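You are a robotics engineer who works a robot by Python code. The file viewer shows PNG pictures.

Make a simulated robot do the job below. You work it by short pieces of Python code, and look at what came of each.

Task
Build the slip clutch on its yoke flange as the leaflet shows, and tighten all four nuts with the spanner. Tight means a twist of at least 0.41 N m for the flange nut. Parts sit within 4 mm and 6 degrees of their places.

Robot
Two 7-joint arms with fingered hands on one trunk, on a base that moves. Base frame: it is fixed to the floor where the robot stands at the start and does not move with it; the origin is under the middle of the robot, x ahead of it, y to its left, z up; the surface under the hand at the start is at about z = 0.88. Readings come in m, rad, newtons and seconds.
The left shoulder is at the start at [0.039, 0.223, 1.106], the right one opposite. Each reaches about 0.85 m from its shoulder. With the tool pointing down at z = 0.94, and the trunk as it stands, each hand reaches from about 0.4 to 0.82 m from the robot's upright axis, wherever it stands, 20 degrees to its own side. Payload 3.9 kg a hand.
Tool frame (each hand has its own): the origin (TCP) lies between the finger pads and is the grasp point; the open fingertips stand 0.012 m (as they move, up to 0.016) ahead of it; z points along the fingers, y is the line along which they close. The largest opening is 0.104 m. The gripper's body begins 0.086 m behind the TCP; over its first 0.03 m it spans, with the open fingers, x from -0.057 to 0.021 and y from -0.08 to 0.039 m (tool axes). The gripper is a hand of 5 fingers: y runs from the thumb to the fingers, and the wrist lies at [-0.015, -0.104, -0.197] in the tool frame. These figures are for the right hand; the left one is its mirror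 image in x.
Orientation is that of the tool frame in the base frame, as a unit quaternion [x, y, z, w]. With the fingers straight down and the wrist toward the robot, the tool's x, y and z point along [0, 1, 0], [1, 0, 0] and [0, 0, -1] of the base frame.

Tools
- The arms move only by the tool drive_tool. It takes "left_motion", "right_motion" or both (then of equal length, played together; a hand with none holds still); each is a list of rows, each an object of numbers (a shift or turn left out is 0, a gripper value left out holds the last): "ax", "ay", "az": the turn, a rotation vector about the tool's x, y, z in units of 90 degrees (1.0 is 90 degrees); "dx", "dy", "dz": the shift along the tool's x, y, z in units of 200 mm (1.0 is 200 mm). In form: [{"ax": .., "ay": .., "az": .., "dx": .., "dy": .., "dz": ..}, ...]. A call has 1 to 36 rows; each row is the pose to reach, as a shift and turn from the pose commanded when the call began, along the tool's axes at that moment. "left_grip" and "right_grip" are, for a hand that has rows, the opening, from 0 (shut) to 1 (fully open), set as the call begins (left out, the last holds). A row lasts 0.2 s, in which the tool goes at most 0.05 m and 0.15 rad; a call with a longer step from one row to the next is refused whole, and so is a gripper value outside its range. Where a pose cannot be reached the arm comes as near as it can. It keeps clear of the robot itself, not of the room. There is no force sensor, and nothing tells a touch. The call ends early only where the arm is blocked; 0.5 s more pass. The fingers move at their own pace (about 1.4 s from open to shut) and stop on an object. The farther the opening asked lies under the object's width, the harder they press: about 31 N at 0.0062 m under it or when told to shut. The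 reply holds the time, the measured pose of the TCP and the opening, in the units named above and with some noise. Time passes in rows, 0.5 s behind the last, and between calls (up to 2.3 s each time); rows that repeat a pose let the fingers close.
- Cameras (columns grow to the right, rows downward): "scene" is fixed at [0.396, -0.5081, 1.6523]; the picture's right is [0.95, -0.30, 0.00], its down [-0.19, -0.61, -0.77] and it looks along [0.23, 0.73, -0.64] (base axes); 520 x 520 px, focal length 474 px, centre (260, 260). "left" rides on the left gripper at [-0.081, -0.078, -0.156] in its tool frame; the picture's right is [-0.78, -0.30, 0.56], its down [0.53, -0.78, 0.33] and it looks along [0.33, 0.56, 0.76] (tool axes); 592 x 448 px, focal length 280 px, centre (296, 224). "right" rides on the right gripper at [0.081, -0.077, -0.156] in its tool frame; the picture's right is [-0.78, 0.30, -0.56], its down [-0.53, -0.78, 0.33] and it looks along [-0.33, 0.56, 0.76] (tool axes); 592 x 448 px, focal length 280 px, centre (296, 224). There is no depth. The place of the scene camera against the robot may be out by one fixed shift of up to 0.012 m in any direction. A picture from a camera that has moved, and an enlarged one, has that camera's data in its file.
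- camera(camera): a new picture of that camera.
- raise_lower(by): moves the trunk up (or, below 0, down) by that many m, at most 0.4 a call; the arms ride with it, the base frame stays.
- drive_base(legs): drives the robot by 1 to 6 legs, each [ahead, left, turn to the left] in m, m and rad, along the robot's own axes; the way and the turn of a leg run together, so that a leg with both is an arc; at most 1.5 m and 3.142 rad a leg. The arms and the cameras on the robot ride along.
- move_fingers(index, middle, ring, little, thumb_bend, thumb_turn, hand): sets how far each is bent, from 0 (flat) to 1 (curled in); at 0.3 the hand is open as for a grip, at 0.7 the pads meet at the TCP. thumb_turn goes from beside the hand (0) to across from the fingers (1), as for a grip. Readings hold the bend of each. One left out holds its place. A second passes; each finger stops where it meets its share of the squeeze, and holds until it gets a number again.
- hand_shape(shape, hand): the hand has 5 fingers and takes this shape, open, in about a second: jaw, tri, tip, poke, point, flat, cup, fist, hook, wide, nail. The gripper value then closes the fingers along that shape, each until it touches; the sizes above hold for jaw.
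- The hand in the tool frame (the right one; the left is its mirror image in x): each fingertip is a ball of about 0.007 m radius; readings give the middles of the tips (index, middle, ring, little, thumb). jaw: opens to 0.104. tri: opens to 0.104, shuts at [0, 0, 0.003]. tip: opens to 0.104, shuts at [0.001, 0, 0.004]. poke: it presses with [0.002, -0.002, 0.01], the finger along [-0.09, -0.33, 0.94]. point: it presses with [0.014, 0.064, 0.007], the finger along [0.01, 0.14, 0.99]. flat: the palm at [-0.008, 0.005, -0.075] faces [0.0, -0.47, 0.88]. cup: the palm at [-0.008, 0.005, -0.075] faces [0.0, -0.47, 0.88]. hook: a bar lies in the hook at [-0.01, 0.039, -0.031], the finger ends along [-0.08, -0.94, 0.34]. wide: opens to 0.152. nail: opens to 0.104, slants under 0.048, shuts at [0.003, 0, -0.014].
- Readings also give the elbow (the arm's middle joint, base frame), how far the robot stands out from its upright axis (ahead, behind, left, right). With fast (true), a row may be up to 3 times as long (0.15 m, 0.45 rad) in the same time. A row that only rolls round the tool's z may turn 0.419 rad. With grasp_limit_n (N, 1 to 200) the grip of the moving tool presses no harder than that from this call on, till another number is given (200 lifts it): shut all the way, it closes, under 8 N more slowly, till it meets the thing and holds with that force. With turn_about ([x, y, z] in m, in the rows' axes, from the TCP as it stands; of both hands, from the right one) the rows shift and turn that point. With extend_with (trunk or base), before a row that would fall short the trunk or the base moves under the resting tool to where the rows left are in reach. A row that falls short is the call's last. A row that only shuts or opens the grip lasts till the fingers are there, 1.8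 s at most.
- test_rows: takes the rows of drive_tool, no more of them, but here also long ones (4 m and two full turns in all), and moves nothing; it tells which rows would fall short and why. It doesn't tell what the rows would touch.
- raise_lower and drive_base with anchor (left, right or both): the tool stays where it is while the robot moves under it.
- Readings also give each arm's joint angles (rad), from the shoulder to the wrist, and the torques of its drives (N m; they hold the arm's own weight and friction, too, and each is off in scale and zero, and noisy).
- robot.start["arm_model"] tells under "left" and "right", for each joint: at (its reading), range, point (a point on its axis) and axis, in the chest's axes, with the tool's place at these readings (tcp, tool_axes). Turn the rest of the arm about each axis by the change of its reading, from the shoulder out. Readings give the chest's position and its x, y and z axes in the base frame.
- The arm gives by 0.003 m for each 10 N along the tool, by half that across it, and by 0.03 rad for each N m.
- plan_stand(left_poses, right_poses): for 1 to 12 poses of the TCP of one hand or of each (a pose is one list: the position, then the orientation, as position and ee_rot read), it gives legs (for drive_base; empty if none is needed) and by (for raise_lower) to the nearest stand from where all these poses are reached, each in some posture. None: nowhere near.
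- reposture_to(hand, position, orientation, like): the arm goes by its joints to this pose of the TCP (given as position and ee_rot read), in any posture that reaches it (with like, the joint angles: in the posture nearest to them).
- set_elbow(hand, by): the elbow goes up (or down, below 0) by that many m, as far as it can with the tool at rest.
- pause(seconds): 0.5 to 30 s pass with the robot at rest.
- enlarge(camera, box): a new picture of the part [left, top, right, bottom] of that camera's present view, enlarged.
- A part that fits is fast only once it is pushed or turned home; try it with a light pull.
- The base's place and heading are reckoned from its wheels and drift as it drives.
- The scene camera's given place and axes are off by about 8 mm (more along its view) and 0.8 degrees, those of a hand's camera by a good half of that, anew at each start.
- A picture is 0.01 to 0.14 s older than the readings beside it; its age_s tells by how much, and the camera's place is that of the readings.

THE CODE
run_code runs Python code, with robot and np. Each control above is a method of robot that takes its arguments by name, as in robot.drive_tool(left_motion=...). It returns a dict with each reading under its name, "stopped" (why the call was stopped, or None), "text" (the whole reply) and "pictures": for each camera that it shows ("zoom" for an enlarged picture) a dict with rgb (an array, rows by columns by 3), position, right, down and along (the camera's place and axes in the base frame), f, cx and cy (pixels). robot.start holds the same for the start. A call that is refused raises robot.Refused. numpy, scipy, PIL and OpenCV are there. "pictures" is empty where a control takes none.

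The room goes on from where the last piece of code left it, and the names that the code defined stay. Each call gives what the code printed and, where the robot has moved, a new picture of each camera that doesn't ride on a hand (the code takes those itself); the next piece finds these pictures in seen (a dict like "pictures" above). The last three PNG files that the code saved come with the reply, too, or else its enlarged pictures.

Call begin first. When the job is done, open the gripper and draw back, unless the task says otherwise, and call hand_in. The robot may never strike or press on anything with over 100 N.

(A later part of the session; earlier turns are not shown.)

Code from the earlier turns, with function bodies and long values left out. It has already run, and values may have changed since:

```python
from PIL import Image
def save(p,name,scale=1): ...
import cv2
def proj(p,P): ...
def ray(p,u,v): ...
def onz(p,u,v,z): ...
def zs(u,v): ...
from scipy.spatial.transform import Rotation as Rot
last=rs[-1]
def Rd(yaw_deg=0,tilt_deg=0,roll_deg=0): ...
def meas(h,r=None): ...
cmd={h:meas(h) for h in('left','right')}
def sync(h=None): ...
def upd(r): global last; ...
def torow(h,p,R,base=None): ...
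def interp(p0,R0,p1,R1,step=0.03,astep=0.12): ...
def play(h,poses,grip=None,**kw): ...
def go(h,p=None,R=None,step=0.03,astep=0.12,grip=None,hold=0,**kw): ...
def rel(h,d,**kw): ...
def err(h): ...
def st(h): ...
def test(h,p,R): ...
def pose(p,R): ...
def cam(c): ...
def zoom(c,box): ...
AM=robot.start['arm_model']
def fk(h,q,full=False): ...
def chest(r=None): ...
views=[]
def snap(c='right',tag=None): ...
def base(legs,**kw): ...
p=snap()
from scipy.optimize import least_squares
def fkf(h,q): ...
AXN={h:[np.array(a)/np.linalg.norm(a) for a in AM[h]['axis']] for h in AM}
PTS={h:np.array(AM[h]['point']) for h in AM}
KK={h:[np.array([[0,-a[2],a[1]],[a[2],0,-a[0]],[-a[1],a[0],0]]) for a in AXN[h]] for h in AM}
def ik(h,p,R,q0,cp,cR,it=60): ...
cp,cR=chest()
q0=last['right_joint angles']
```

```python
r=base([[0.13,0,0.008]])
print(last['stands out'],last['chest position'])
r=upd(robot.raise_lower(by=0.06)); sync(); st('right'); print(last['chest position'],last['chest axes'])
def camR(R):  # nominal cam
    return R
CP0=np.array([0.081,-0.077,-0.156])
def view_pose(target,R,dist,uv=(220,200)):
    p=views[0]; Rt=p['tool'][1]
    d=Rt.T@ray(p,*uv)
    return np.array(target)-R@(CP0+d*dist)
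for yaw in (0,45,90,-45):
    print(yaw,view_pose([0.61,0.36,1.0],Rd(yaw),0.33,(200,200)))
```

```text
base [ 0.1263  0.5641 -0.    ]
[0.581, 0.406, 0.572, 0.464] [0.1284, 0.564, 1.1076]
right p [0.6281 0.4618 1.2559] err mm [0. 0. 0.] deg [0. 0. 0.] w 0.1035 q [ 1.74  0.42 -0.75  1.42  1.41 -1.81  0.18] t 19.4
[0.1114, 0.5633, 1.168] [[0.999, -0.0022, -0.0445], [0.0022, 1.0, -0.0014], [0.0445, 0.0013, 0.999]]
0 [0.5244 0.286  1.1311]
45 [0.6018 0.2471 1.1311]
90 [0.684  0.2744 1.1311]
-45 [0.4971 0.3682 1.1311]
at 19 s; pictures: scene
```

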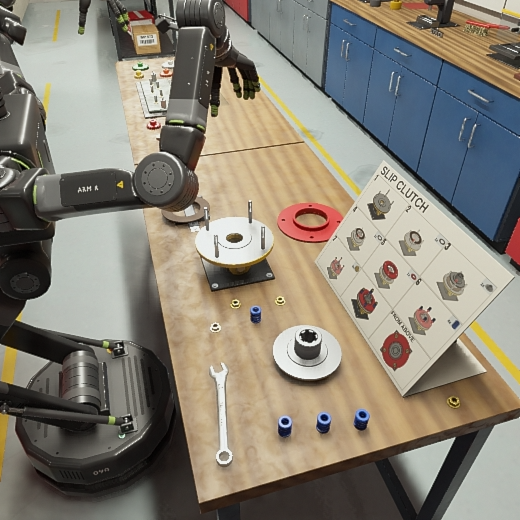

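```python
def zoomat(c,P,size,p=None):
    p=p or cam(c); u,v=proj(p,P)[0]; Hh,Ww=p['rgb'].shape[:2]
    w=size; h=size*Hh/Ww
    x0=min(max(0,u-w/2),Ww-w); y0=min(max(0,v-h/2),Hh-h)
    z=zoom(c,[x0,y0,x0+w,y0+h]); z['cam']=c
    if c!='scene': z['tool']=meas(c)
    return z
def grid(ps,name,cols=2,scale=1):
    ims=[np.array(p['rgb'] if isinstance(p,dict) else p).astype(np.uint8) for p in ps]
    h=max(i.shape[0] for i in ims); w=max(i.shape[1] for i in ims); rows=(len(ims)+cols-1)//cols
    o=np.zeros((rows*h,cols*w,3),np.uint8)
    for k,i in enumerate(ims): o[(k//cols)*h:(k//cols)*h+i.shape[0],(k%cols)*w:(k%cols)*w+i.shape[1]]=i
    if scale!=1: o=cv2.resize(o,None,fx=scale,fy=scale,interpolation=cv2.INTER_CUBIC)
    Image.fromarray(o).save(name)
cal=[]
T=[0.61,0.36,1.0]
for yaw,tilt,roll,dist,uv in [(45,0,0,0.36,(200,200)),(0,0,0,0.36,(200,200)),(-45,0,0,0.36,(180,220)),(0,0,0,0.40,(150,310)),(45,0,0,0.42,(300,100)),(90,0,0,0.36,(200,200)),(45,15,10,0.36,(180,180)),(30,0,0,0.45,(120,110))]:
    R=Rd(yaw,tilt,roll); p=view_pose(T,R,dist,uv); p[2]=max(p[2],1.14)
    t=test('right',p,R)
    if not t.startswith('every'): print(yaw,p,t[:200]); continue
    go('right',p,R,hold=2); st('right')
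    f=snap(); z=zoomat('right',T,280,f); cal.append((f,z))
grid([z for f,z in cal[:4]],'a.png'); grid([z for f,z in cal[4:]],'b.png')
print(z['rgb'].shape)
```

```text
right p [0.5912 0.2366 1.1591] err mm [ 0.3 -0.5  1.9] deg [-0.3  -0.12  0.23] w 0.1035 q [ 1.37  1.01 -0.58  1.63  1.62 -1.73 -0.21] t 22.5
right p [0.508  0.287  1.1602] err mm [-1.6  0.4  3. ] deg [-0.   -0.16 -0.16] w 0.1035 q [ 1.54  1.11 -0.74  2.2   1.42 -1.87  0.93] t 24.6
right p [0.5033 0.3521 1.177 ] err mm [-0.2 -2.3  5. ] deg [-0.34 -0.39 -0.33] w 0.1035 q [ 2.27  0.76 -1.6   2.12  1.61 -2.02  2.  ] t 26.6
right p [0.6332 0.3114 1.2423] err mm [2.6 0.1 3.6] deg [-0.08 -0.24  0.16] w 0.1035 q [ 2.25  0.86 -1.6   1.61  1.56 -1.53  0.75] t 28.8
right p [0.447  0.1395 1.1424] err mm [ 0.4 -1.1  2.4] deg [ 0.06 -0.15  0.08] w 0.1035 q [ 2.1   1.66 -1.46  1.87  2.04 -1.58 -0.44] t 31.2
right p [0.6832 0.261  1.1577] err mm [-0.2  1.4  0.5] deg [ 0.11 -0.23  0.23] w 0.1035 q [ 1.91  0.63 -1.55  0.67  2.24 -1.8  -1.34] t 33.8
right p [0.6535 0.2194 1.1568] err mm [ 0.3 -0.7  1.3] deg [-0.2   0.03  0.23] w 0.1035 q [ 2.04  0.81 -1.71  0.99  2.06 -1.63 -0.46] t 35.8
right p [0.5685 0.0872 1.1987] err mm [-1.2 -1.5  3.5] deg [-0.07 -0.35  0.16] w 0.1035 q [ 2.25  1.32 -1.64  1.37  1.9  -1.54 -0.39] t 37.9
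(448, 592, 3)
at 38 s; pictures: scene, a.png, b.png
```

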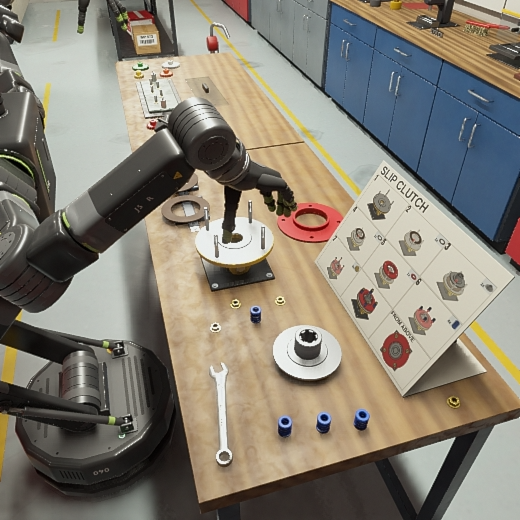

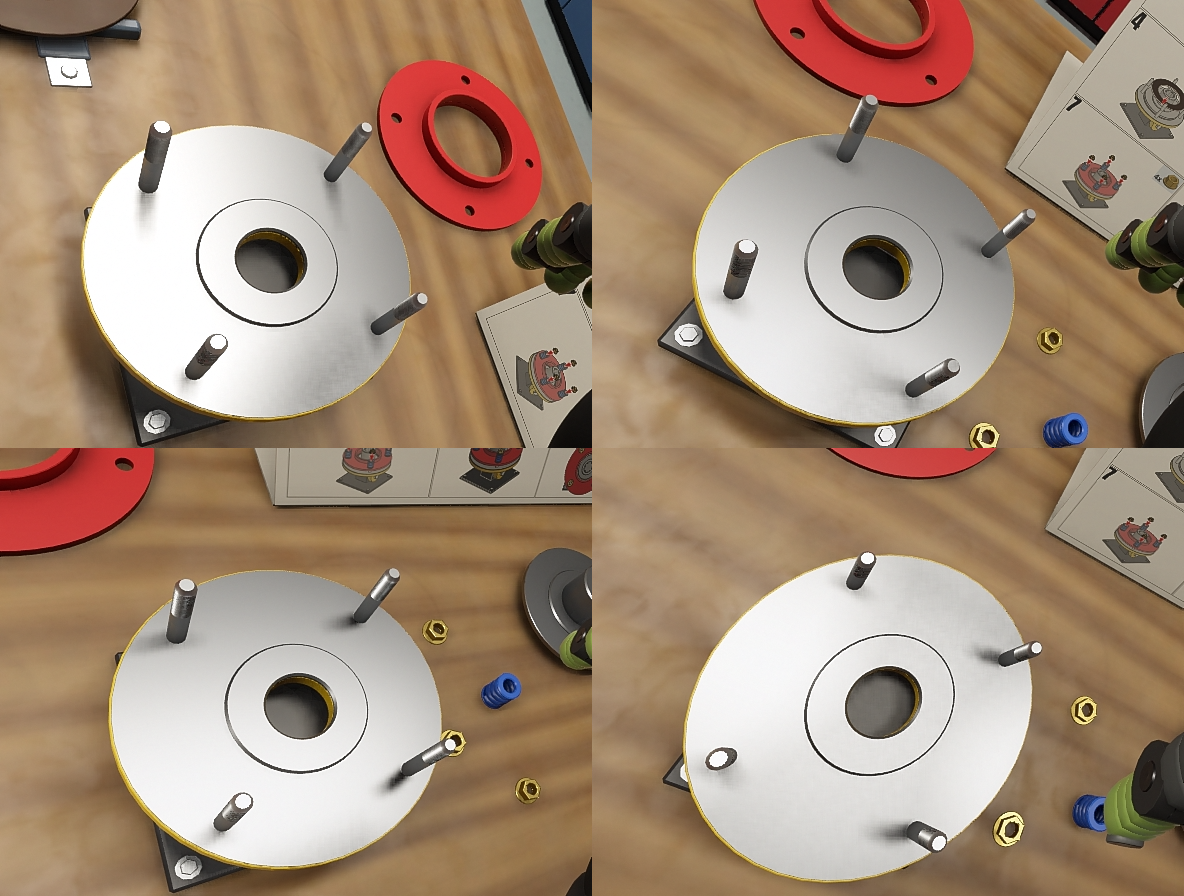

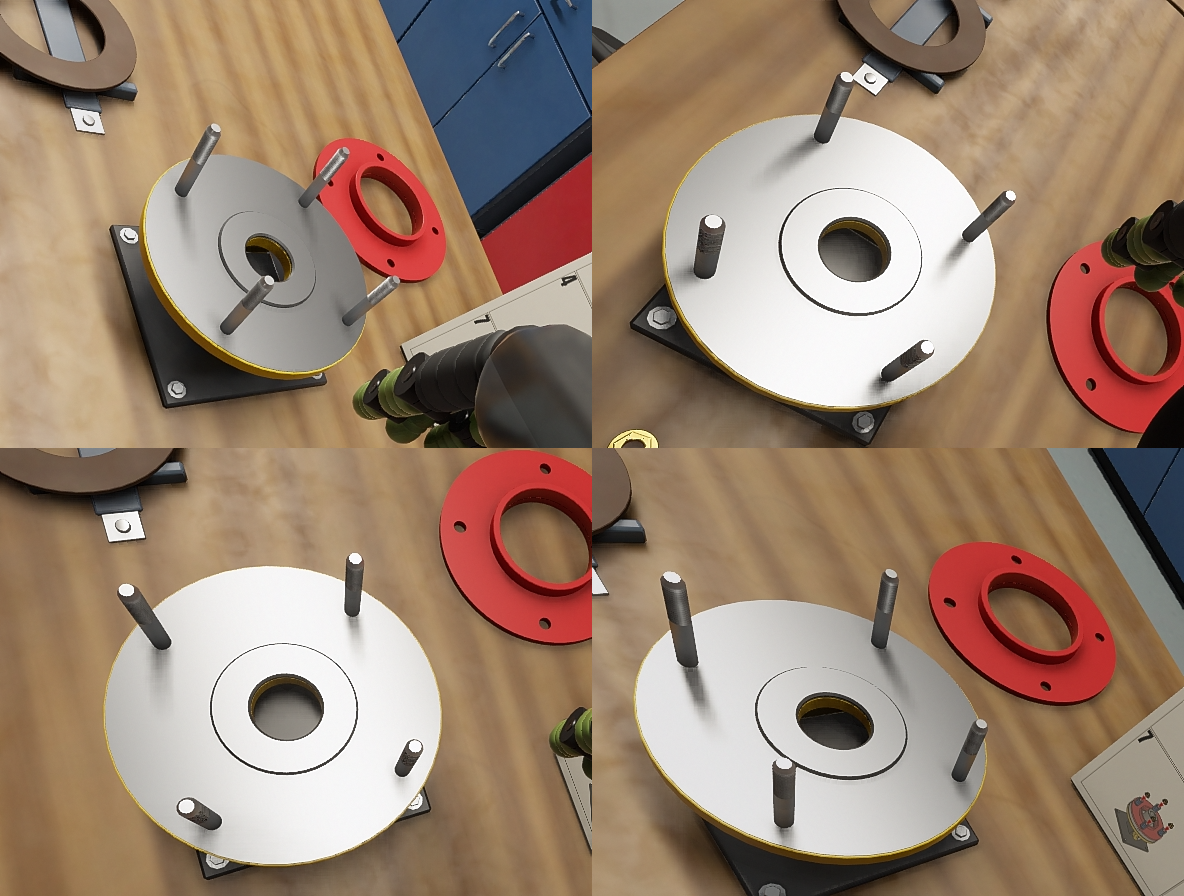

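```python
obs={0:dict(A=(162,128),B=(366,128),C=(421,299),D=(218,342),ha=(397,118),hb=(465,79),hc=(529,162),hd=(469,210),bD=(155,421)),
1:dict(A=(154,246),B=(279,100),C=(438,213),D=(361,364),ha=(205,33),hd=(338,79),bA=(96,334),bD=(292,435)),
2:dict(B=(187,137),C=(394,125),D=(450,297),A=(244,353),hd=(123,16),bA=(187,419)),
3:dict(A=(127,310),B=(275,109),C=(443,199),D=(347,396)),
4:dict(A=(215,129),B=(345,151),C=(395,280),D=(268,281),hb=(380,156),hc=(435,230),hd=(390,262),bA=(128,235),bD=(176,389)),
5:dict(A=(254,77),B=(418,195),C=(335,347),D=(121,222),ha=(493,268),hd=(499,384),bD=(69,317)),
6:dict(A=(126,143),B=(355,110),C=(415,298),D=(186,358),ha=(459,78),hb=(545,20),hd=(545,175)),
7:dict(A=(80,130),B=(299,125),C=(389,275),D=(192,315),ha=(357,154),hb=(424,111),hc=(507,188),hd=(453,238))}
def camM(p):
    M=np.array([p['right'],p['down'],p['along']],float).T
    U,_,V=np.linalg.svd(M); return U@V
def corr(p,c):
    M=camM(p); q=dict(p); M2=M@Rot.from_rotvec(c[:3]).as_matrix()
    q['position']=np.array(p['position'])+M@np.array(c[3:6]); q['right'],q['down'],q['along']=M2.T
    return q
def tri(ps,uvs):
    A=np.zeros((3,3)); b=np.zeros(3)
    for p,uv in zip(ps,uvs):
        d=ray(p,*uv); M=np.eye(3)-np.outer(d,d); A+=M; b+=M@p['position']
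    return np.linalg.solve(A,b)
names=sorted({k for o in obs.values() for k in o})
X0=np.array([tri([cal[i][1] for i in obs if n in obs[i]],[obs[i][n] for i in obs if n in obs[i]]) for n in names])
def res(x,pv=True):
    c=x[:6]; X=x[6:6+3*len(names)].reshape(-1,3); V=x[6+3*len(names):].reshape(-1,6); out=[]
    for i,o in obs.items():
        p=corr(cal[i][1],c+V[i])
        for n,uv in o.items(): out+=list((proj(p,X[names.index(n)])[0]-np.array(uv)-0.5)/0.6)
    return np.r_[out,(V/np.array([.001]*3+[.0004]*3)).ravel(),c/np.array([.008]*3+[.004]*3)]
x0=np.r_[np.zeros(6),X0.ravel(),np.zeros(48)]
print(np.std(res(x0)))
s=least_squares(res,x0,x_scale=0.001)
print(np.std(s.fun[:-54])*0.6, s.x[:6]); cov=np.linalg.inv(s.jac.T@s.jac); print(np.sqrt(np.diag(cov))[:9])
LM=dict(zip(names,s.x[6:6+3*len(names)].reshape(-1,3)))
for n in names: print(n,LM[n])
print(s.x[-48:].reshape(-1,6)*1000)
for a,b in ['AB','BC','CD','DA','AC','BD']: print(a,b,np.linalg.norm(LM[a]-LM[b]))
print(np.linalg.norm(LM['ha']-LM['hc']),np.linalg.norm(LM['hb']-LM['hd']))
CC={'right':s.x[:6].copy(),'left':np.zeros(6),'scene':np.zeros(6)}; VV=s.x[-48:].reshape(-1,6)
```

```text
2.965531158999122
0.3801305010024871 [-0.0025 -0.0018  0.0062 -0.0002 -0.0036 -0.0003]
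[0.0018 0.0016 0.0018 0.001  0.0008 0.0016 0.0004 0.0004 0.0017]
A [0.5472 0.4093 1.0305]
B [0.6572 0.4076 1.0306]
C [0.6554 0.2978 1.03  ]
D [0.5453 0.2995 1.0305]
bA [0.5348 0.423  0.8916]
bD [0.5318 0.2873 0.8916]
ha [0.7798 0.4981 0.8904]
hb [0.8803 0.5433 0.8906]
hc [0.9252 0.4433 0.8905]
hd [0.8261 0.3989 0.8884]
[[-0.2731 -0.5709 -0.6229 -0.3924  0.0945 -0.35  ]
 [ 0.6069 -0.8367  0.7423  0.0557 -0.055  -0.5423]
 [-0.0944  0.042  -0.0853 -0.1744 -0.1026  0.1214]
 [ 0.5994  0.3838 -0.3212  0.1647 -0.1091  0.1085]
 [-1.2121 -0.0195 -0.0783  0.1072  0.0371  0.1092]
 [ 0.1403  0.238   0.6496  0.0573 -0.1953  0.2343]
 [-0.7004  0.437  -0.5965  0.1777  0.504   0.2221]
 [ 0.8946  0.2981  0.4092  0.0025 -0.2101  0.0941]]
A B 0.11006129518129257
B C 0.10985921347433891
C D 0.11016160213490946
D A 0.10978652876566884
A C 0.15542634558943175
B D 0.15560720509896828
0.1554110981272969 0.1543284826881673
at 38 s; pictures: none, as the robot has not moved
```

```python
from scipy.ndimage import map_coordinates, gaussian_filter
def C(p): 
    if p.get('corrected'): return p
    q=corr(p,CC[p['cam']]); q['corrected']=True; return q
def circ(c,r,n=72,Rm=None,a0=0,a1=360):
    a=np.radians(np.linspace(a0,a1,n,endpoint=False)); L=np.stack([r*np.cos(a),r*np.sin(a),0*a],1)
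    if Rm is not None: L=L@Rm.T
    return np.array(c)+L
def ortho(p,c,half=0.12,n=600,Rm=None):
    # top view of the plane through c: up = +x, left = +y
    g=(np.arange(n)+0.5)/n*2*half-half
    X,Y=np.meshgrid(-g,-g,indexing='ij'); L=np.stack([X.ravel(),Y.ravel(),0*X.ravel()],1)
    if Rm is not None: L=L@Rm.T
    uv=proj(C(p),np.array(c)+L)-0.5
    return cv2.remap(np.array(p['rgb']).astype(np.uint8),uv[:,0].reshape(n,n).astype(np.float32),uv[:,1].reshape(n,n).astype(np.float32),cv2.INTER_CUBIC)
def draw(p,curves,s=1,dots=True):
    im=np.array(p['rgb']).astype(np.uint8).copy()
    if s!=1: im=cv2.resize(im,None,fx=s,fy=s,interpolation=cv2.INTER_CUBIC)
    cols=[(0,255,0),(255,0,255),(0,255,255),(255,255,0),(255,128,0),(0,128,255)]
    for k,P in enumerate(curves):
        uv=proj(C(p),P)*s-0.5
        for u,v in uv:
            if abs(u)<1e4 and abs(v)<1e4: cv2.circle(im,(int(round(u*16)),int(round(v*16))),16 if len(uv)>1 else 32,cols[k%6],-1,cv2.LINE_AA,4)
    return im
def edges(p,P,T,k=5,sig=0.8,pol=None,chan=None,thr=6):
    # P points, T tangents; search along image normal; returns uv, normal, ok
    p=C(p); im=np.array(p['rgb']).astype(float)
    if chan is not None: im=chan(im)[...,None]
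    im=gaussian_filter(im,(sig,sig,0))
    uv=proj(p,P); t=proj(p,P+1e-4*T)-uv; t/=np.linalg.norm(t,axis=1)[:,None]; nrm=np.stack([-t[:,1],t[:,0]],1)
    s=np.arange(-k,k+.01,0.25); Q=uv[:,None,:]+s[None,:,None]*nrm[:,None,:]-0.5
    pr=np.stack([map_coordinates(im[...,c],[Q[...,1],Q[...,0]],order=1,mode='nearest') for c in range(im.shape[2])],-1)
    g=(pr[:,4:]-pr[:,:-4]); s2=s[2:-2]
    m=np.linalg.norm(g,axis=2)/np.sqrt(im.shape[2]) if pol is None else pol*g.mean(2)
    m=gaussian_filter(m,(0,1.5))
    j=m.argmax(1); ok=(m.max(1)>thr)&(j>0)&(j<len(s2)-1)&(uv[:,0]>k)&(uv[:,1]>k)&(uv[:,0]<im.shape[1]-k)&(uv[:,1]<im.shape[0]-k)
    return uv+s2[j][:,None]*nrm,nrm,ok
def fit(ps,model,x0,ks=(8,4,2.5),free=None,verbose=True,scale=None):
    # model(x,p)-> list of (P,T,opts)
    x=np.array(x0,float); free=list(range(len(x))) if free is None else list(free); ps=[C(p) for p in ps]
    for k in ks:
        E=[[edges(p,P,T,k,**o) for P,T,o in model(x,p)] for p in ps]
        def rs(y):
            xx=x.copy(); xx[free]=y; out=[]
            for p,e in zip(ps,E):
                for (P,T,o),(uv,n,ok) in zip(model(xx,p),e): out.append(((proj(p,P)-uv)*n).sum(1)[ok])
            return np.concatenate(out)
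        s=least_squares(rs,x[free],loss='cauchy',f_scale=max(0.5,k/6),x_scale=0.001,diff_step=None)
        x[free]=s.x
    if verbose: print('fit',x,'n',len(s.fun),'med res',np.median(np.abs(s.fun)).round(2))
    return x
def ct(c,r,n=90,Rm=None,a0=0,a1=360,**o):
    # tangent so that the image normal points outward when seen from above
    P=circ(c,r,n,Rm,a0,a1); T=circ([0,0,0],1,n,Rm,a0+90,a1+90); return (P,T,o)
FC=np.mean([LM[k] for k in 'ABCD'],0); print(FC)
cz=[]
for i in range(8):
    q=corr(cal[i][1],CC['right']+VV[i]); q['corrected']=True; cz.append(q)
yel=lambda im: im[...,0]-im[...,2]
xr=fit(cz,lambda x,p:[ct(x[:3],x[3],chan=yel,pol=1)],[FC[0],FC[1],0.972,0.095],ks=(14,8,4,2))
grid([ortho(cz[i],[FC[0],FC[1],xr[2]],0.11,550) for i in (0,1,4,7)],'a.png')
```

```text
[0.6013 0.3535 1.0304]
fit [0.6012 0.3538 0.9669 0.0934] n 655 med res 0.28
at 38 s; pictures: a.png
```

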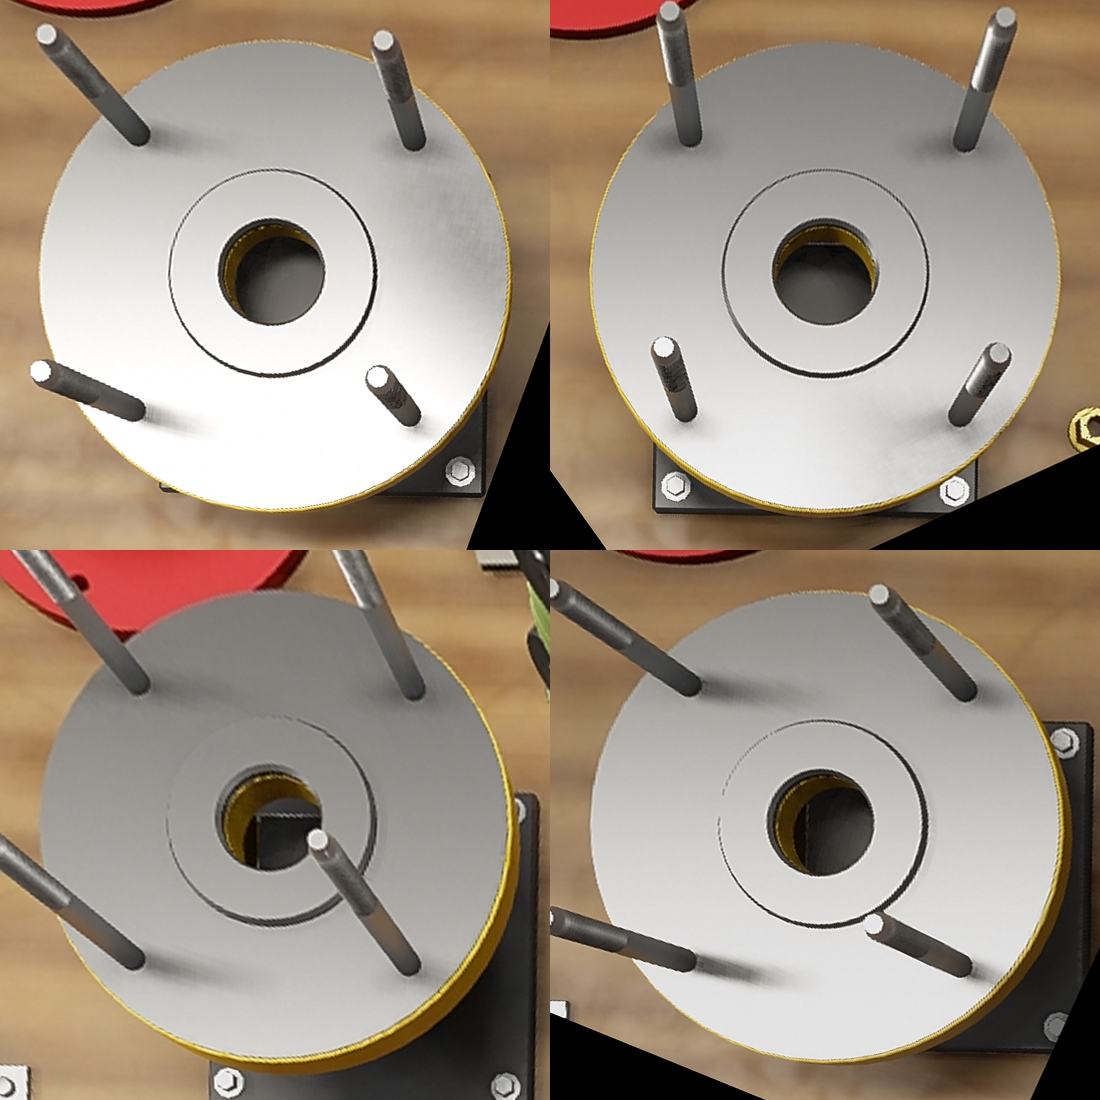

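```python
xb=fit(cz,lambda x,p:[ct(x[:3],x[3],pol=1)],[FC[0],FC[1],0.97,0.021],ks=(4,2))
xb=fit(cz,lambda x,p:[ct(x[:3],x[3],pol=-1)],[FC[0],FC[1],0.97,0.021],ks=(4,2))
xb=fit(cz,lambda x,p:[ct(x[:3],x[3],pol=-1)],[FC[0],FC[1],0.97,0.0405],ks=(4,2))
def look(T,yaw,dist,uv=(200,200),size=200,zmin=1.10,tilt=0,roll=0,h='right',**kw):
    R=Rd(yaw,tilt,roll); p=view_pose(T,R,dist,uv); p[2]=max(p[2],zmin)
    t=test(h,p,R)
    if not t.startswith('every'): print(yaw,p,t[:300]); return None
    go(h,p,R,hold=2,**kw); st(h); return zoomat(h,T,size)
hubv=[look([0.66,0.04,0.91],y,0.36,size=200,zmin=1.08) for y in (30,)]
hubv.append(look([0.66,0.04,0.91],-20,0.36,uv=(290,110),size=200,zmin=1.05))
hubv=[v for v in hubv if v]
go('right',[0.55,0.15,1.15],Rd(10))
go('right',[0.55,0.45,1.15],Rd(45))
linv=[look([0.53,0.69,0.9],y,0.40,size=340,zmin=1.1) for y in (45,80)]
linv=[v for v in linv if v]
grid(hubv+linv,'a.png')
```

```text
fit [0.6012 0.3537 0.9701 0.0212] n 683 med res 0.24
fit [0.6012 0.3537 0.9687 0.0195] n 170 med res 0.28
fit [0.6012 0.3537 0.9695 0.04  ] n 683 med res 0.24
right p [ 0.6115 -0.0754  1.0816] err mm [ 1.7 -1.7  1.6] deg [-0.02 -0.26  0.16] w 0.1035 q [ 1.9   1.12 -1.66  0.5   2.06 -1.49 -1.13] t 40.1
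right p [0.4432 0.068  1.0514] err mm [-1.2  0.5  1.4] deg [-0.28 -0.2   0.05] w 0.1035 q [ 2.1   1.91 -1.67  2.2   1.27 -1.43  0.61] t 43.2
right p [0.4952 0.5509 1.1021] err mm [-1.2 -2.9  2.1] deg [0.   0.   0.23] w 0.1035 q [ 2.05  0.62 -1.61  2.15  1.52 -1.1   0.85] t 50.0
right p [0.5815 0.5565 1.1034] err mm [ 0.9 -2.7  3.4] deg [-0.22  0.13  0.24] w 0.1035 q [ 1.83  0.53 -1.49  1.63  1.96 -1.13 -0.3 ] t 51.9
at 52 s; pictures: scene, a.png
```

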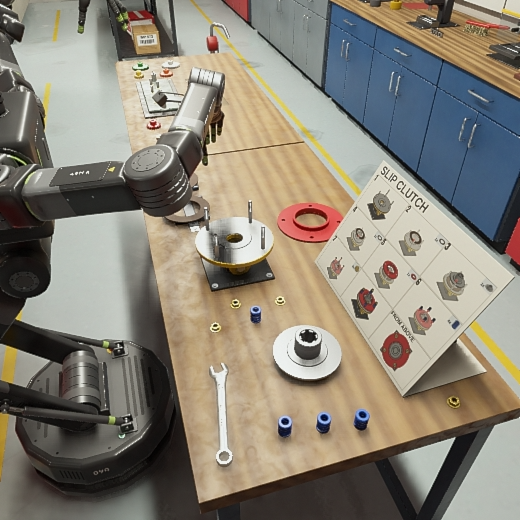

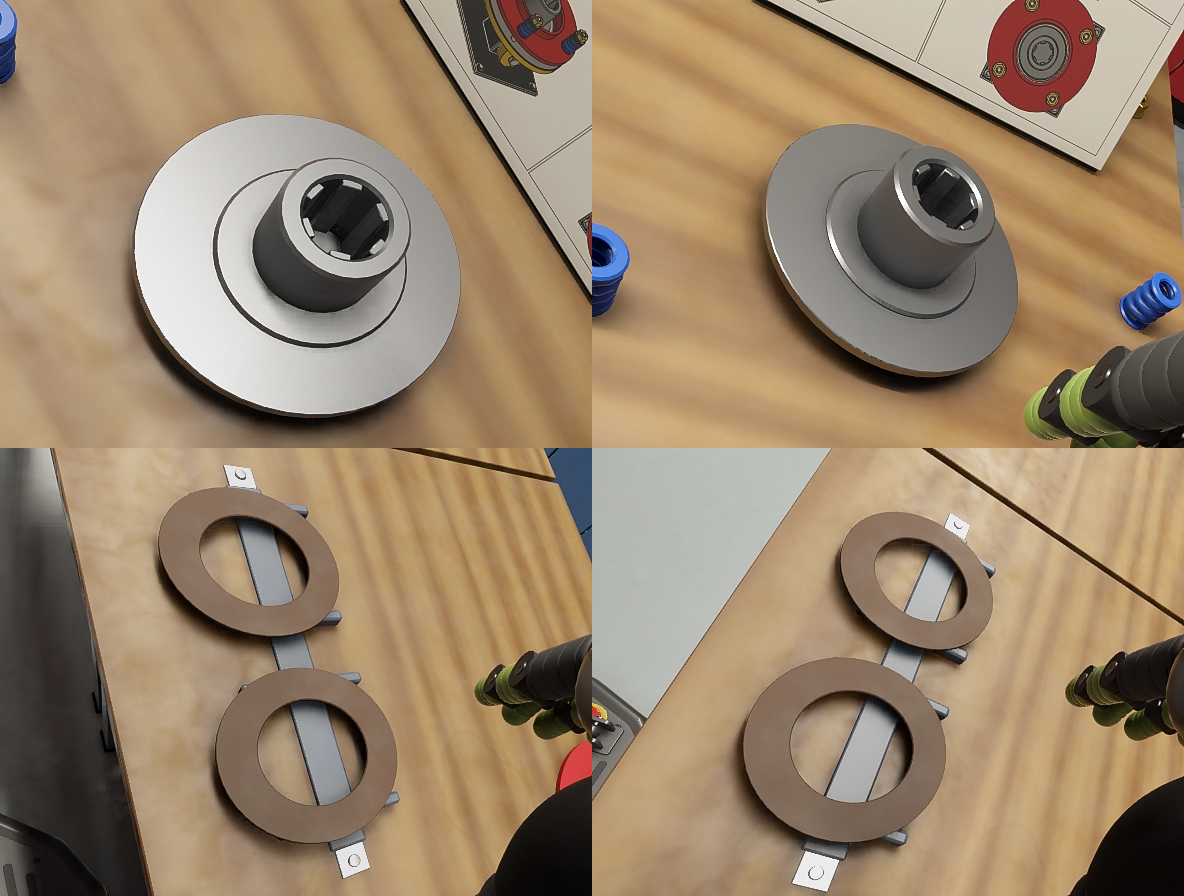

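```python
l=[C(v) for v in linv]; hv=[C(v) for v in hubv]
L1=tri(l,[(311,300),(259,298)]); L2=tri(l,[(254,112),(328,131)]); print(L1,L2)
lm=lambda x,p:[ct(x[:3],x[3]),ct(x[:3],x[4])]
xl1=fit(l,lm,list(L1)+[0.068,0.041],ks=(10,5,2.5)); xl2=fit(l,lm,list(L2)+[0.068,0.041],ks=(10,5,2.5))
H=tri(hv,[(345,217),(353,194)]); print(H)
xh=fit(hv,lambda x,p:[ct(x[:3],x[3])],list(H)+[0.0225],ks=(6,3))
xh2=fit(hv,lambda x,p:[ct(x[:3],x[3])],[H[0],H[1],H[2]-0.042,0.067],ks=(25,12,6,3))
xh3=fit(hv,lambda x,p:[ct(x[:3],x[3],pol=-1)],[H[0],H[1],xh2[2]+0.003,0.04],ks=(8,4,2))
grid([draw(v,[circ(xh[:3],xh[3]),circ(xh2[:3],xh2[3]),circ(xh3[:3],xh3[3])]) for v in hv]+[draw(v,[circ(x[:3],x[k]) for x in(xl1,xl2) for k in(3,4)]) for v in l],'a.png')
sc=cam('scene'); sc['cam']='scene'
zz=[zoomat('scene',LM[k],30,sc) for k in ['A','B','C','D','ha','hb','hc','hd','bD']]
grid([cv2.resize(draw(z,[LM[k][None]]),(300,300)) for z,k in zip(zz,['A','B','C','D','ha','hb','hc','hd','bD'])],'b.png',3)
```

```text
[0.5255 0.63   0.8925] [0.525  0.7951 0.8989]
fit [0.5262 0.627  0.9011 0.0695 0.0424] n 339 med res 0.46
fit [0.5272 0.7942 0.9017 0.0695 0.0425] n 352 med res 0.53
[0.6633 0.0294 0.9445]
fit [0.6625 0.0298 0.9432 0.0223] n 85 med res 0.45
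fit [0.6651 0.0291 0.9009 0.0697] n 116 med res 0.19
fit [0.6672 0.03   0.8994 0.0409] n 79 med res 0.04
at 52 s; pictures: a.png, b.png
```

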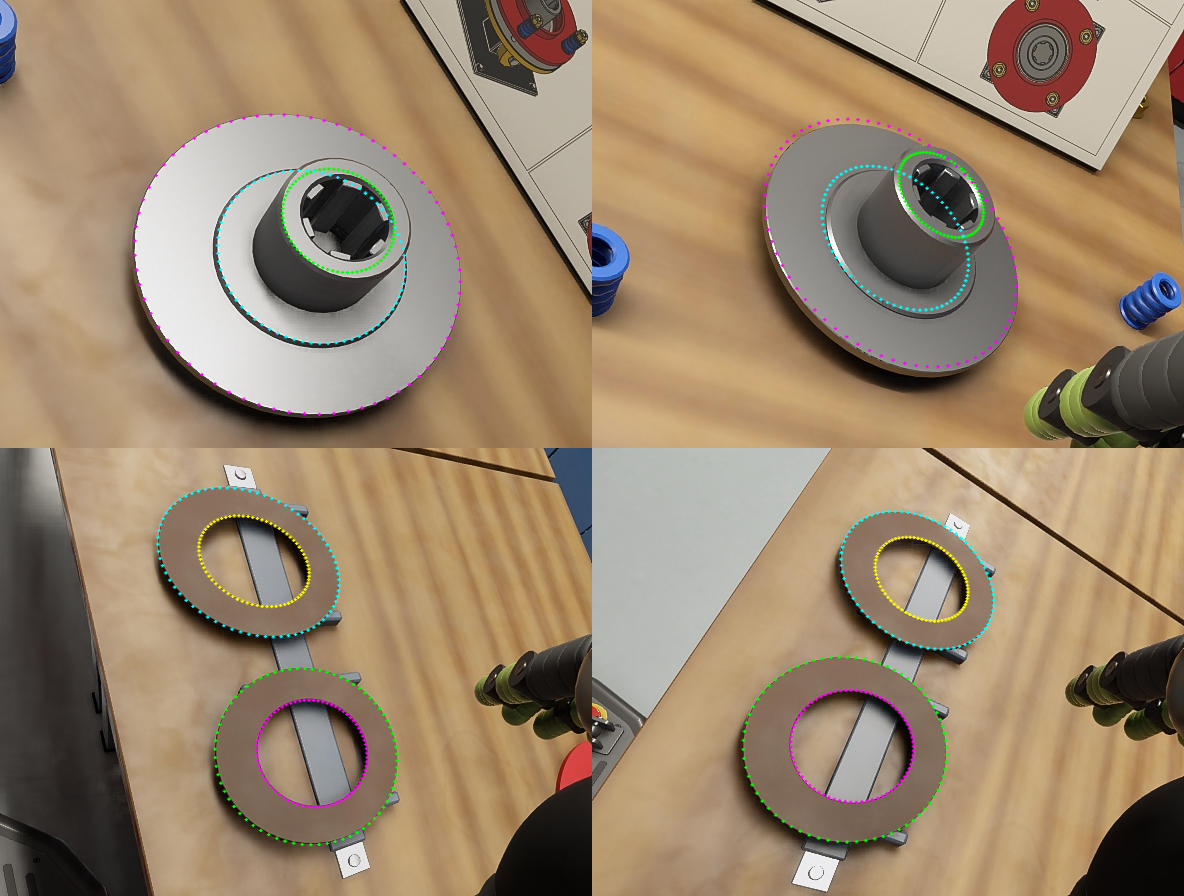

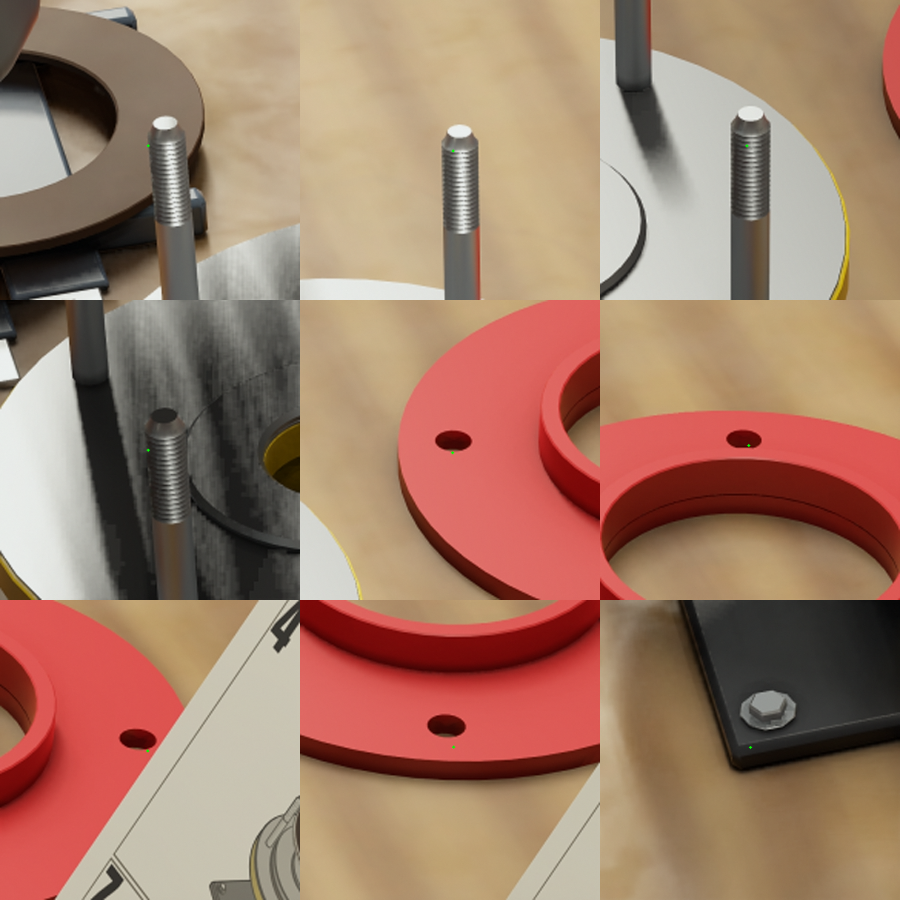

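```python
ks=['A','B','C','D','ha','hb','hc','hd','bD']
pk=np.array([(165,123),(159,131),(150,114),(164,115),(153,140),(144,139),(137,139),(146,125),(167,106)])*520/300+0.8
def rs_(c): return np.r_[np.concatenate([(proj(corr(z,c),LM[k])[0]-uv)/z['f']*1.0/(0.0004 if k in 'ABCD' else 0.001) for z,k,uv in zip(zz,ks,pk)]),c/np.array([.014]*3+[.012]*3)]
s=least_squares(rs_,np.zeros(6),x_scale=0.001); print(s.x,s.fun.round(1)); CC['scene']=s.x
go('right',[0.50,0.58,1.20],Rd(60))
sh=zoomat('scene',[0.665,0.03,0.92],100); sl=zoomat('scene',[0.527,0.71,0.9],90)
hv=[C(v) for v in hubv]+[C(sh)]
H=tri(hv,[(345,217),(353,194),proj(C(sh),[0.6633,0.0294,0.9445])[0]])
grid([draw(sh,[circ(xh[:3],xh[3]),circ(xh2[:3],xh2[3]),circ(xh3[:3],xh3[3])]),draw(sl,[circ(x[:3],x[k]) for x in(xl1,xl2) for k in(3,4)])],'a.png',scale=1.3)
```

```text
[ 0.0112 -0.0005 -0.     -0.0006  0.0213 -0.0257] [-0.1 -0.1  0.4  0.1  0.4  0.3 -0.4 -0.  -0.2 -0.3 -0.2 -0.5 -0.1 -0.6  0.4  0.3 -0.6  0.2  0.8 -0.  -0.  -0.1  1.8 -2.1]
at 53 s; pictures: scene, a.png
```

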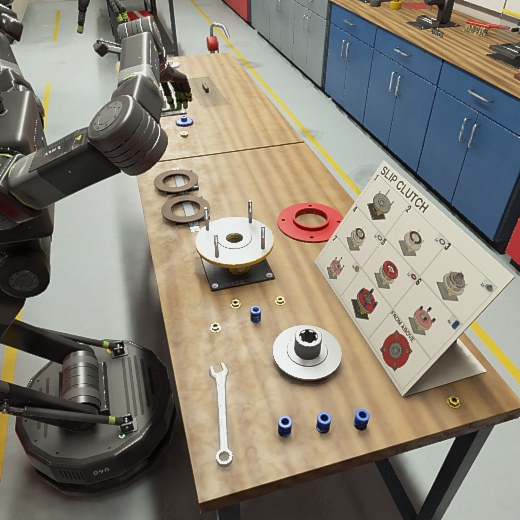

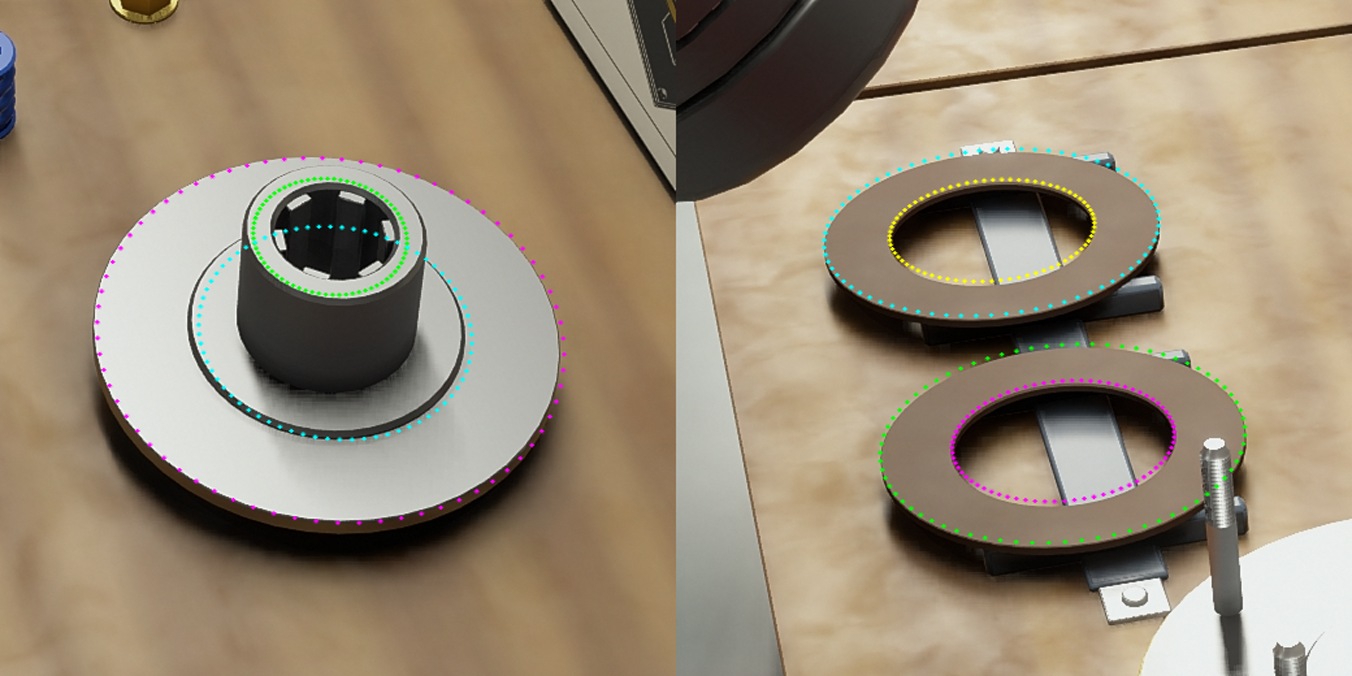

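```python
go('right',[0.52,0.10,1.15],Rd(0))
def grip(h,g,n=1,**kw):
    return play(h,[cmd[h]]*n,grip=g,**kw)
def shape(h,s): return upd(robot.hand_shape(shape=s,hand=h))
ims=[]; tipdata={}
for sname in ['tri','tip','nail']:
    shape('right',sname)
    for g in [1,0.6,0.45,0.35,0.25,0.15,0.0]:
        grip('right',g); tp=np.array(last['right_fingertips'])*1000; tipdata[sname,g]=tp
        print(sname,g,last['right_width'],'idx',tp[0],'mid',tp[1],'ring',tp[2],'lit',tp[3],'th',tp[4],last['right_bend'])
        if g in (0.25,): ims.append(zoomat('scene',meas('right')[0]+[-0.02,0,0.04],100)); ims.append(zoomat('right',meas('right')[0],200))
grid(ims[0::2],'a.png',3); grid(ims[1::2],'b.png',3)
```

```text
tri 1 0.1023 idx [ 8.5 58.2  3.3] mid [-9.1 59.6  4.7] ring [-25.1  -7.3 -55.5] lit [-35.8  -8.3 -60.6] th [  0.2 -60.3   2. ] [0.31, 0.3, 0.95, 0.96, 0.3, 0.97]
tri 0.6 0.0592 idx [ 9.1 36.9  4.1] mid [-9.3 37.1  4.6] ring [-25.1  -7.3 -55.5] lit [-36.3  -7.6 -61.7] th [  0.2 -36.5   3.5] [0.47, 0.47, 0.95, 0.96, 0.48, 1.0]
tri 0.45 0.0466 idx [ 8.8 30.6  4. ] mid [-9.1 29.6  2.9] ring [-25.1  -7.3 -55.5] lit [-36.3  -7.6 -61.7] th [  0.2 -30.9   2.9] [0.52, 0.52, 0.95, 0.96, 0.51, 1.0]
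tri 0.35 0.0338 idx [ 8.3 25.3  3.9] mid [-8.9 25.4  3.5] ring [-25.1  -7.3 -55.5] lit [-36.3  -7.6 -61.7] th [  0.1 -25.9   2.7] [0.56, 0.56, 0.95, 0.96, 0.57, 1.0]
tri 0.25 0.0258 idx [ 8.1 19.2  4.5] mid [-8.1 20.1  3.5] ring [-25.1  -7.3 -55.5] lit [-36.3  -7.6 -61.7] th [  0.2 -20.7   2.9] [0.61, 0.61, 0.95, 0.96, 0.6, 1.0]
tri 0.15 0.0145 idx [ 6.9 15.1  3.4] mid [-8.9 13.6  4. ] ring [-25.1  -7.3 -55.5] lit [-37.5  -8.1 -60.7] th [  0.2 -15.3   2.7] [0.63, 0.64, 0.95, 0.96, 0.64, 1.0]
tri 0.0 0.0 idx [8.8 1.5 3.4] mid [-9.3  1.9  2.9] ring [-25.5  -7.  -56. ] lit [-36.   -8.4 -61.8] th [-0.2 -4.2  2.6] [0.7, 0.71, 0.96, 0.97, 0.7, 1.0]
tip 1 0.0979 idx [ 0.1 57.5  2.7] mid [ -9.3  -3.7 -47. ] ring [-26.5  -6.6 -55. ] lit [-36.1  -8.4 -62.4] th [  1.8 -58.9   1. ] [0.31, 0.93, 0.95, 0.96, 0.35, 0.98]
tip 0.6 0.0632 idx [-0.1 38.   4.2] mid [ -9.9  -3.5 -46.6] ring [-23.9  -7.4 -54.8] lit [-35.7  -8.1 -61.1] th [  0.3 -39.    2.9] [0.46, 0.93, 0.95, 0.96, 0.45, 1.0]
tip 0.45 0.0469 idx [ 0.2 31.4  3.5] mid [ -9.1  -4.5 -46.2] ring [-25.4  -6.9 -54.5] lit [-35.   -8.  -61.4] th [ -0.9 -30.2   2.4] [0.51, 0.93, 0.95, 0.96, 0.53, 1.0]
tip 0.35 0.037 idx [ 0.  25.2  3.8] mid [ -9.1  -4.5 -46.2] ring [-25.4  -6.9 -54.5] lit [-35.7  -8.6 -60.5] th [ -0.5 -26.5   2.8] [0.56, 0.93, 0.95, 0.96, 0.56, 1.0]
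tip 0.25 0.0259 idx [ 0.1 19.3  3.8] mid [ -9.1  -4.5 -46.2] ring [-25.4  -6.9 -54.5] lit [-36.   -7.7 -61.7] th [  0.6 -19.4   2.6] [0.6, 0.93, 0.95, 0.96, 0.61, 1.0]
tip 0.15 0.0158 idx [ 1.3 14.2  4.1] mid [ -9.1  -4.5 -46.2] ring [-25.4  -6.9 -54.5] lit [-36.   -7.7 -61.7] th [ -1.  -15.3   2.7] [0.65, 0.93, 0.95, 0.96, 0.64, 1.0]
tip 0.0 0.0001 idx [1.1 3.1 4.2] mid [ -9.2  -3.9 -50.1] ring [-24.9  -6.2 -58.4] lit [-36.   -7.3 -64.1] th [-1.9 -3.1  2. ] [0.71, 0.95, 0.97, 0.98, 0.7, 1.0]
nail 1 0.0955 idx [-0.4 55.   4. ] mid [ -8.6  -3.8 -48.1] ring [-24.1  -6.6 -55.1] lit [-36.5  -7.4 -62.5] th [ -0.1 -59.4   1.8] [0.32, 0.93, 0.95, 0.96, 0.33, 0.97]
nail 0.6 0.0618 idx [-0.3 38.1 -3.3] mid [ -8.6  -3.8 -48.1] ring [-24.1  -6.6 -55.1] lit [-36.5  -7.4 -62.5] th [ -0.9 -38.2  -3.9] [0.49, 0.93, 0.95, 0.96, 0.38, 1.0]
nail 0.45 0.0463 idx [  1.4  30.3 -14. ] mid [ -8.6  -3.8 -48.1] ring [-25.3  -6.2 -55.7] lit [-36.5  -7.4 -62.5] th [  0.6 -31.1 -14.8] [0.61, 0.93, 0.95, 0.96, 0.39, 1.0]
nail 0.35 0.0366 idx [  2.4  25.  -14.6] mid [ -9.4  -3.3 -47.3] ring [-25.3  -6.2 -55.7] lit [-36.3  -7.8 -62.1] th [  1.6 -25.3 -16. ] [0.68, 0.93, 0.95, 0.96, 0.46, 1.0]
nail 0.25 0.0263 idx [  1.9  20.2 -13.4] mid [ -9.8  -4.5 -47.2] ring [-25.3  -6.2 -55.7] lit [-36.8  -7.8 -62. ] th [  1.7 -20.8 -15.1] [0.71, 0.93, 0.95, 0.96, 0.5, 1.0]
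nail 0.15 0.0147 idx [  2.3  15.5 -14.3] mid [ -9.8  -4.5 -47.2] ring [-25.3  -7.2 -55.1] lit [-35.5  -8.4 -61.8] th [  3.1 -15.1 -15.4] [0.73, 0.93, 0.95, 0.96, 0.5, 1.0]
nail 0.0 0.0 idx [  3.9   3.8 -12.6] mid [ -8.1  -3.9 -47.3] ring [-26.4  -7.3 -55.6] lit [-37.5  -8.1 -61.9] th [  1.9  -7.  -14.2] [0.76, 0.93, 0.95, 0.96, 0.5, 1.0]
at 85 s; pictures: scene, a.png, b.png
```

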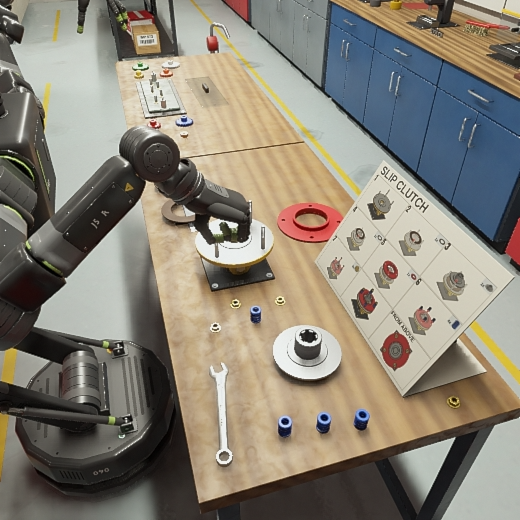

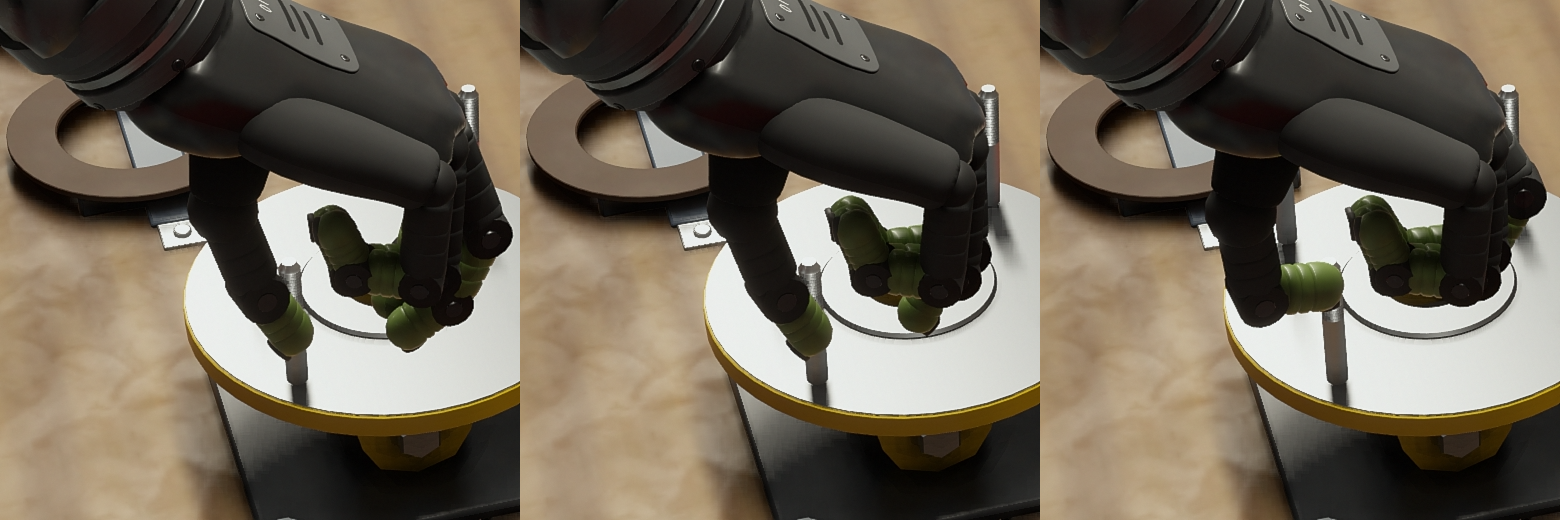

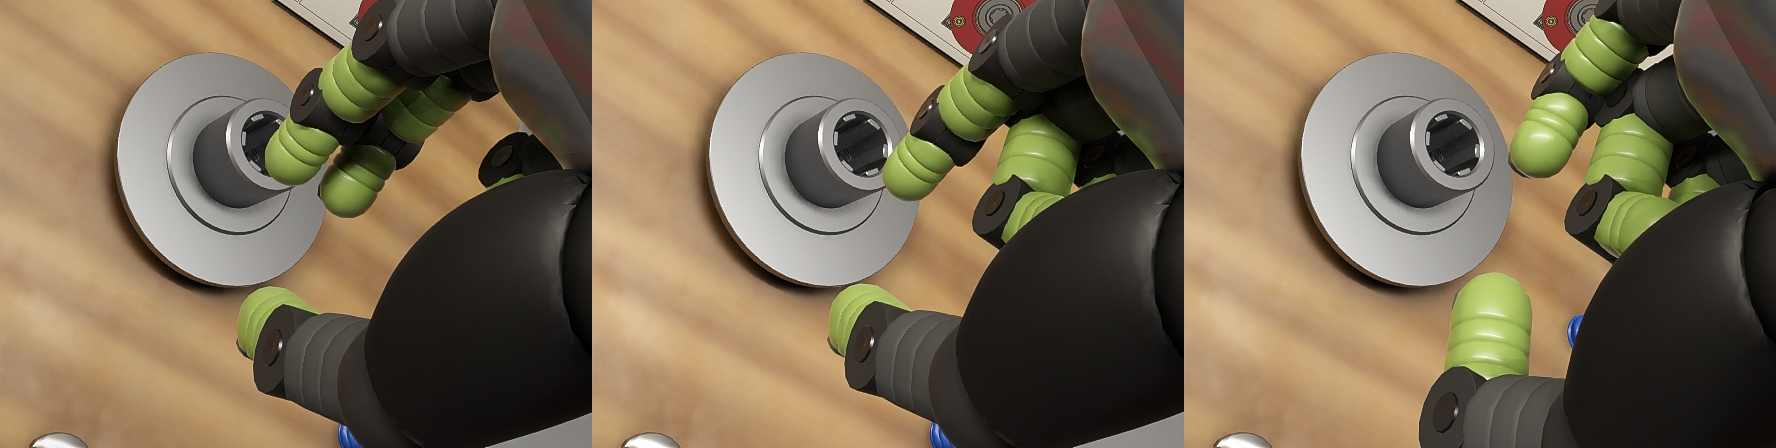

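```python
shape('right','wide'); ims=[]
for g in [1,0.95,0.9,0.85,0.8,0.7,0.6]:
    grip('right',g); tp=np.array(last['right_fingertips'])*1000; tipdata['wide',g]=tp
    print(g,last['right_width'],'idx',tp[0],'mid',tp[1],'ring',tp[2],'lit',tp[3],'th',tp[4],last['right_bend'])
    if g in (1,0.9): ims.append(zoomat('scene',meas('right')[0]+[0,0,0.04],150)); ims.append(cam('right'))
grid(ims,'a.png',2,1.2)
```

```text
1 0.1517 idx [  6.1  81.9 -15. ] mid [-10.5  83.6 -14.1] ring [-28.1  84.1 -17.9] lit [-45.7  77.8 -37.4] th [  0.1 -82.6 -16. ] [0.14, 0.16, 0.13, 0.0, 0.0, 1.0]
0.95 0.1457 idx [  6.4  79.  -11.3] mid [-11.7  79.2 -10.1] ring [-27.4  79.5 -13.9] lit [-44.8  74.7 -34.2] th [ -0.5 -79.2 -10.5] [0.17, 0.19, 0.16, 0.03, 0.0, 1.0]
0.9 0.137 idx [ 5.6 75.1 -7.9] mid [-10.5  75.   -7.1] ring [-27.4  76.5 -11.1] lit [-43.9  72.6 -31. ] th [ -0.6 -75.5  -8.4] [0.21, 0.21, 0.19, 0.09, 0.0, 1.0]
0.85 0.1269 idx [ 6.3 67.5 -3.1] mid [-10.8  69.   -3. ] ring [-26.8  72.   -7.8] lit [-43.4  68.2 -26.5] th [ -0.4 -62.   -1.1] [0.27, 0.25, 0.21, 0.15, 0.04, 1.0]
0.8 0.1202 idx [ 6.2 65.9 -0.3] mid [-11.5  66.5  -1. ] ring [-27.5  67.8  -4.2] lit [-43.7  65.1 -25.3] th [ -0.2 -63.5  -1.1] [0.27, 0.26, 0.24, 0.19, 0.05, 0.98]
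0.7 0.1047 idx [ 6.9 57.8  2.9] mid [-11.2  59.1   2.5] ring [-26.9  60.4  -1.6] lit [-43.4  58.3 -19.5] th [ -0.4 -60.7   1. ] [0.3, 0.3, 0.29, 0.29, 0.28, 0.97]
0.6 0.0928 idx [ 5.8 48.8  4.3] mid [-11.5  51.3   4.1] ring [-26.7  52.9  -0.1] lit [-43.5  54.  -18.1] th [ -0.6 -47.    4.9] [0.37, 0.36, 0.35, 0.34, 0.34, 0.98]
at 94 s; pictures: scene, a.png
```

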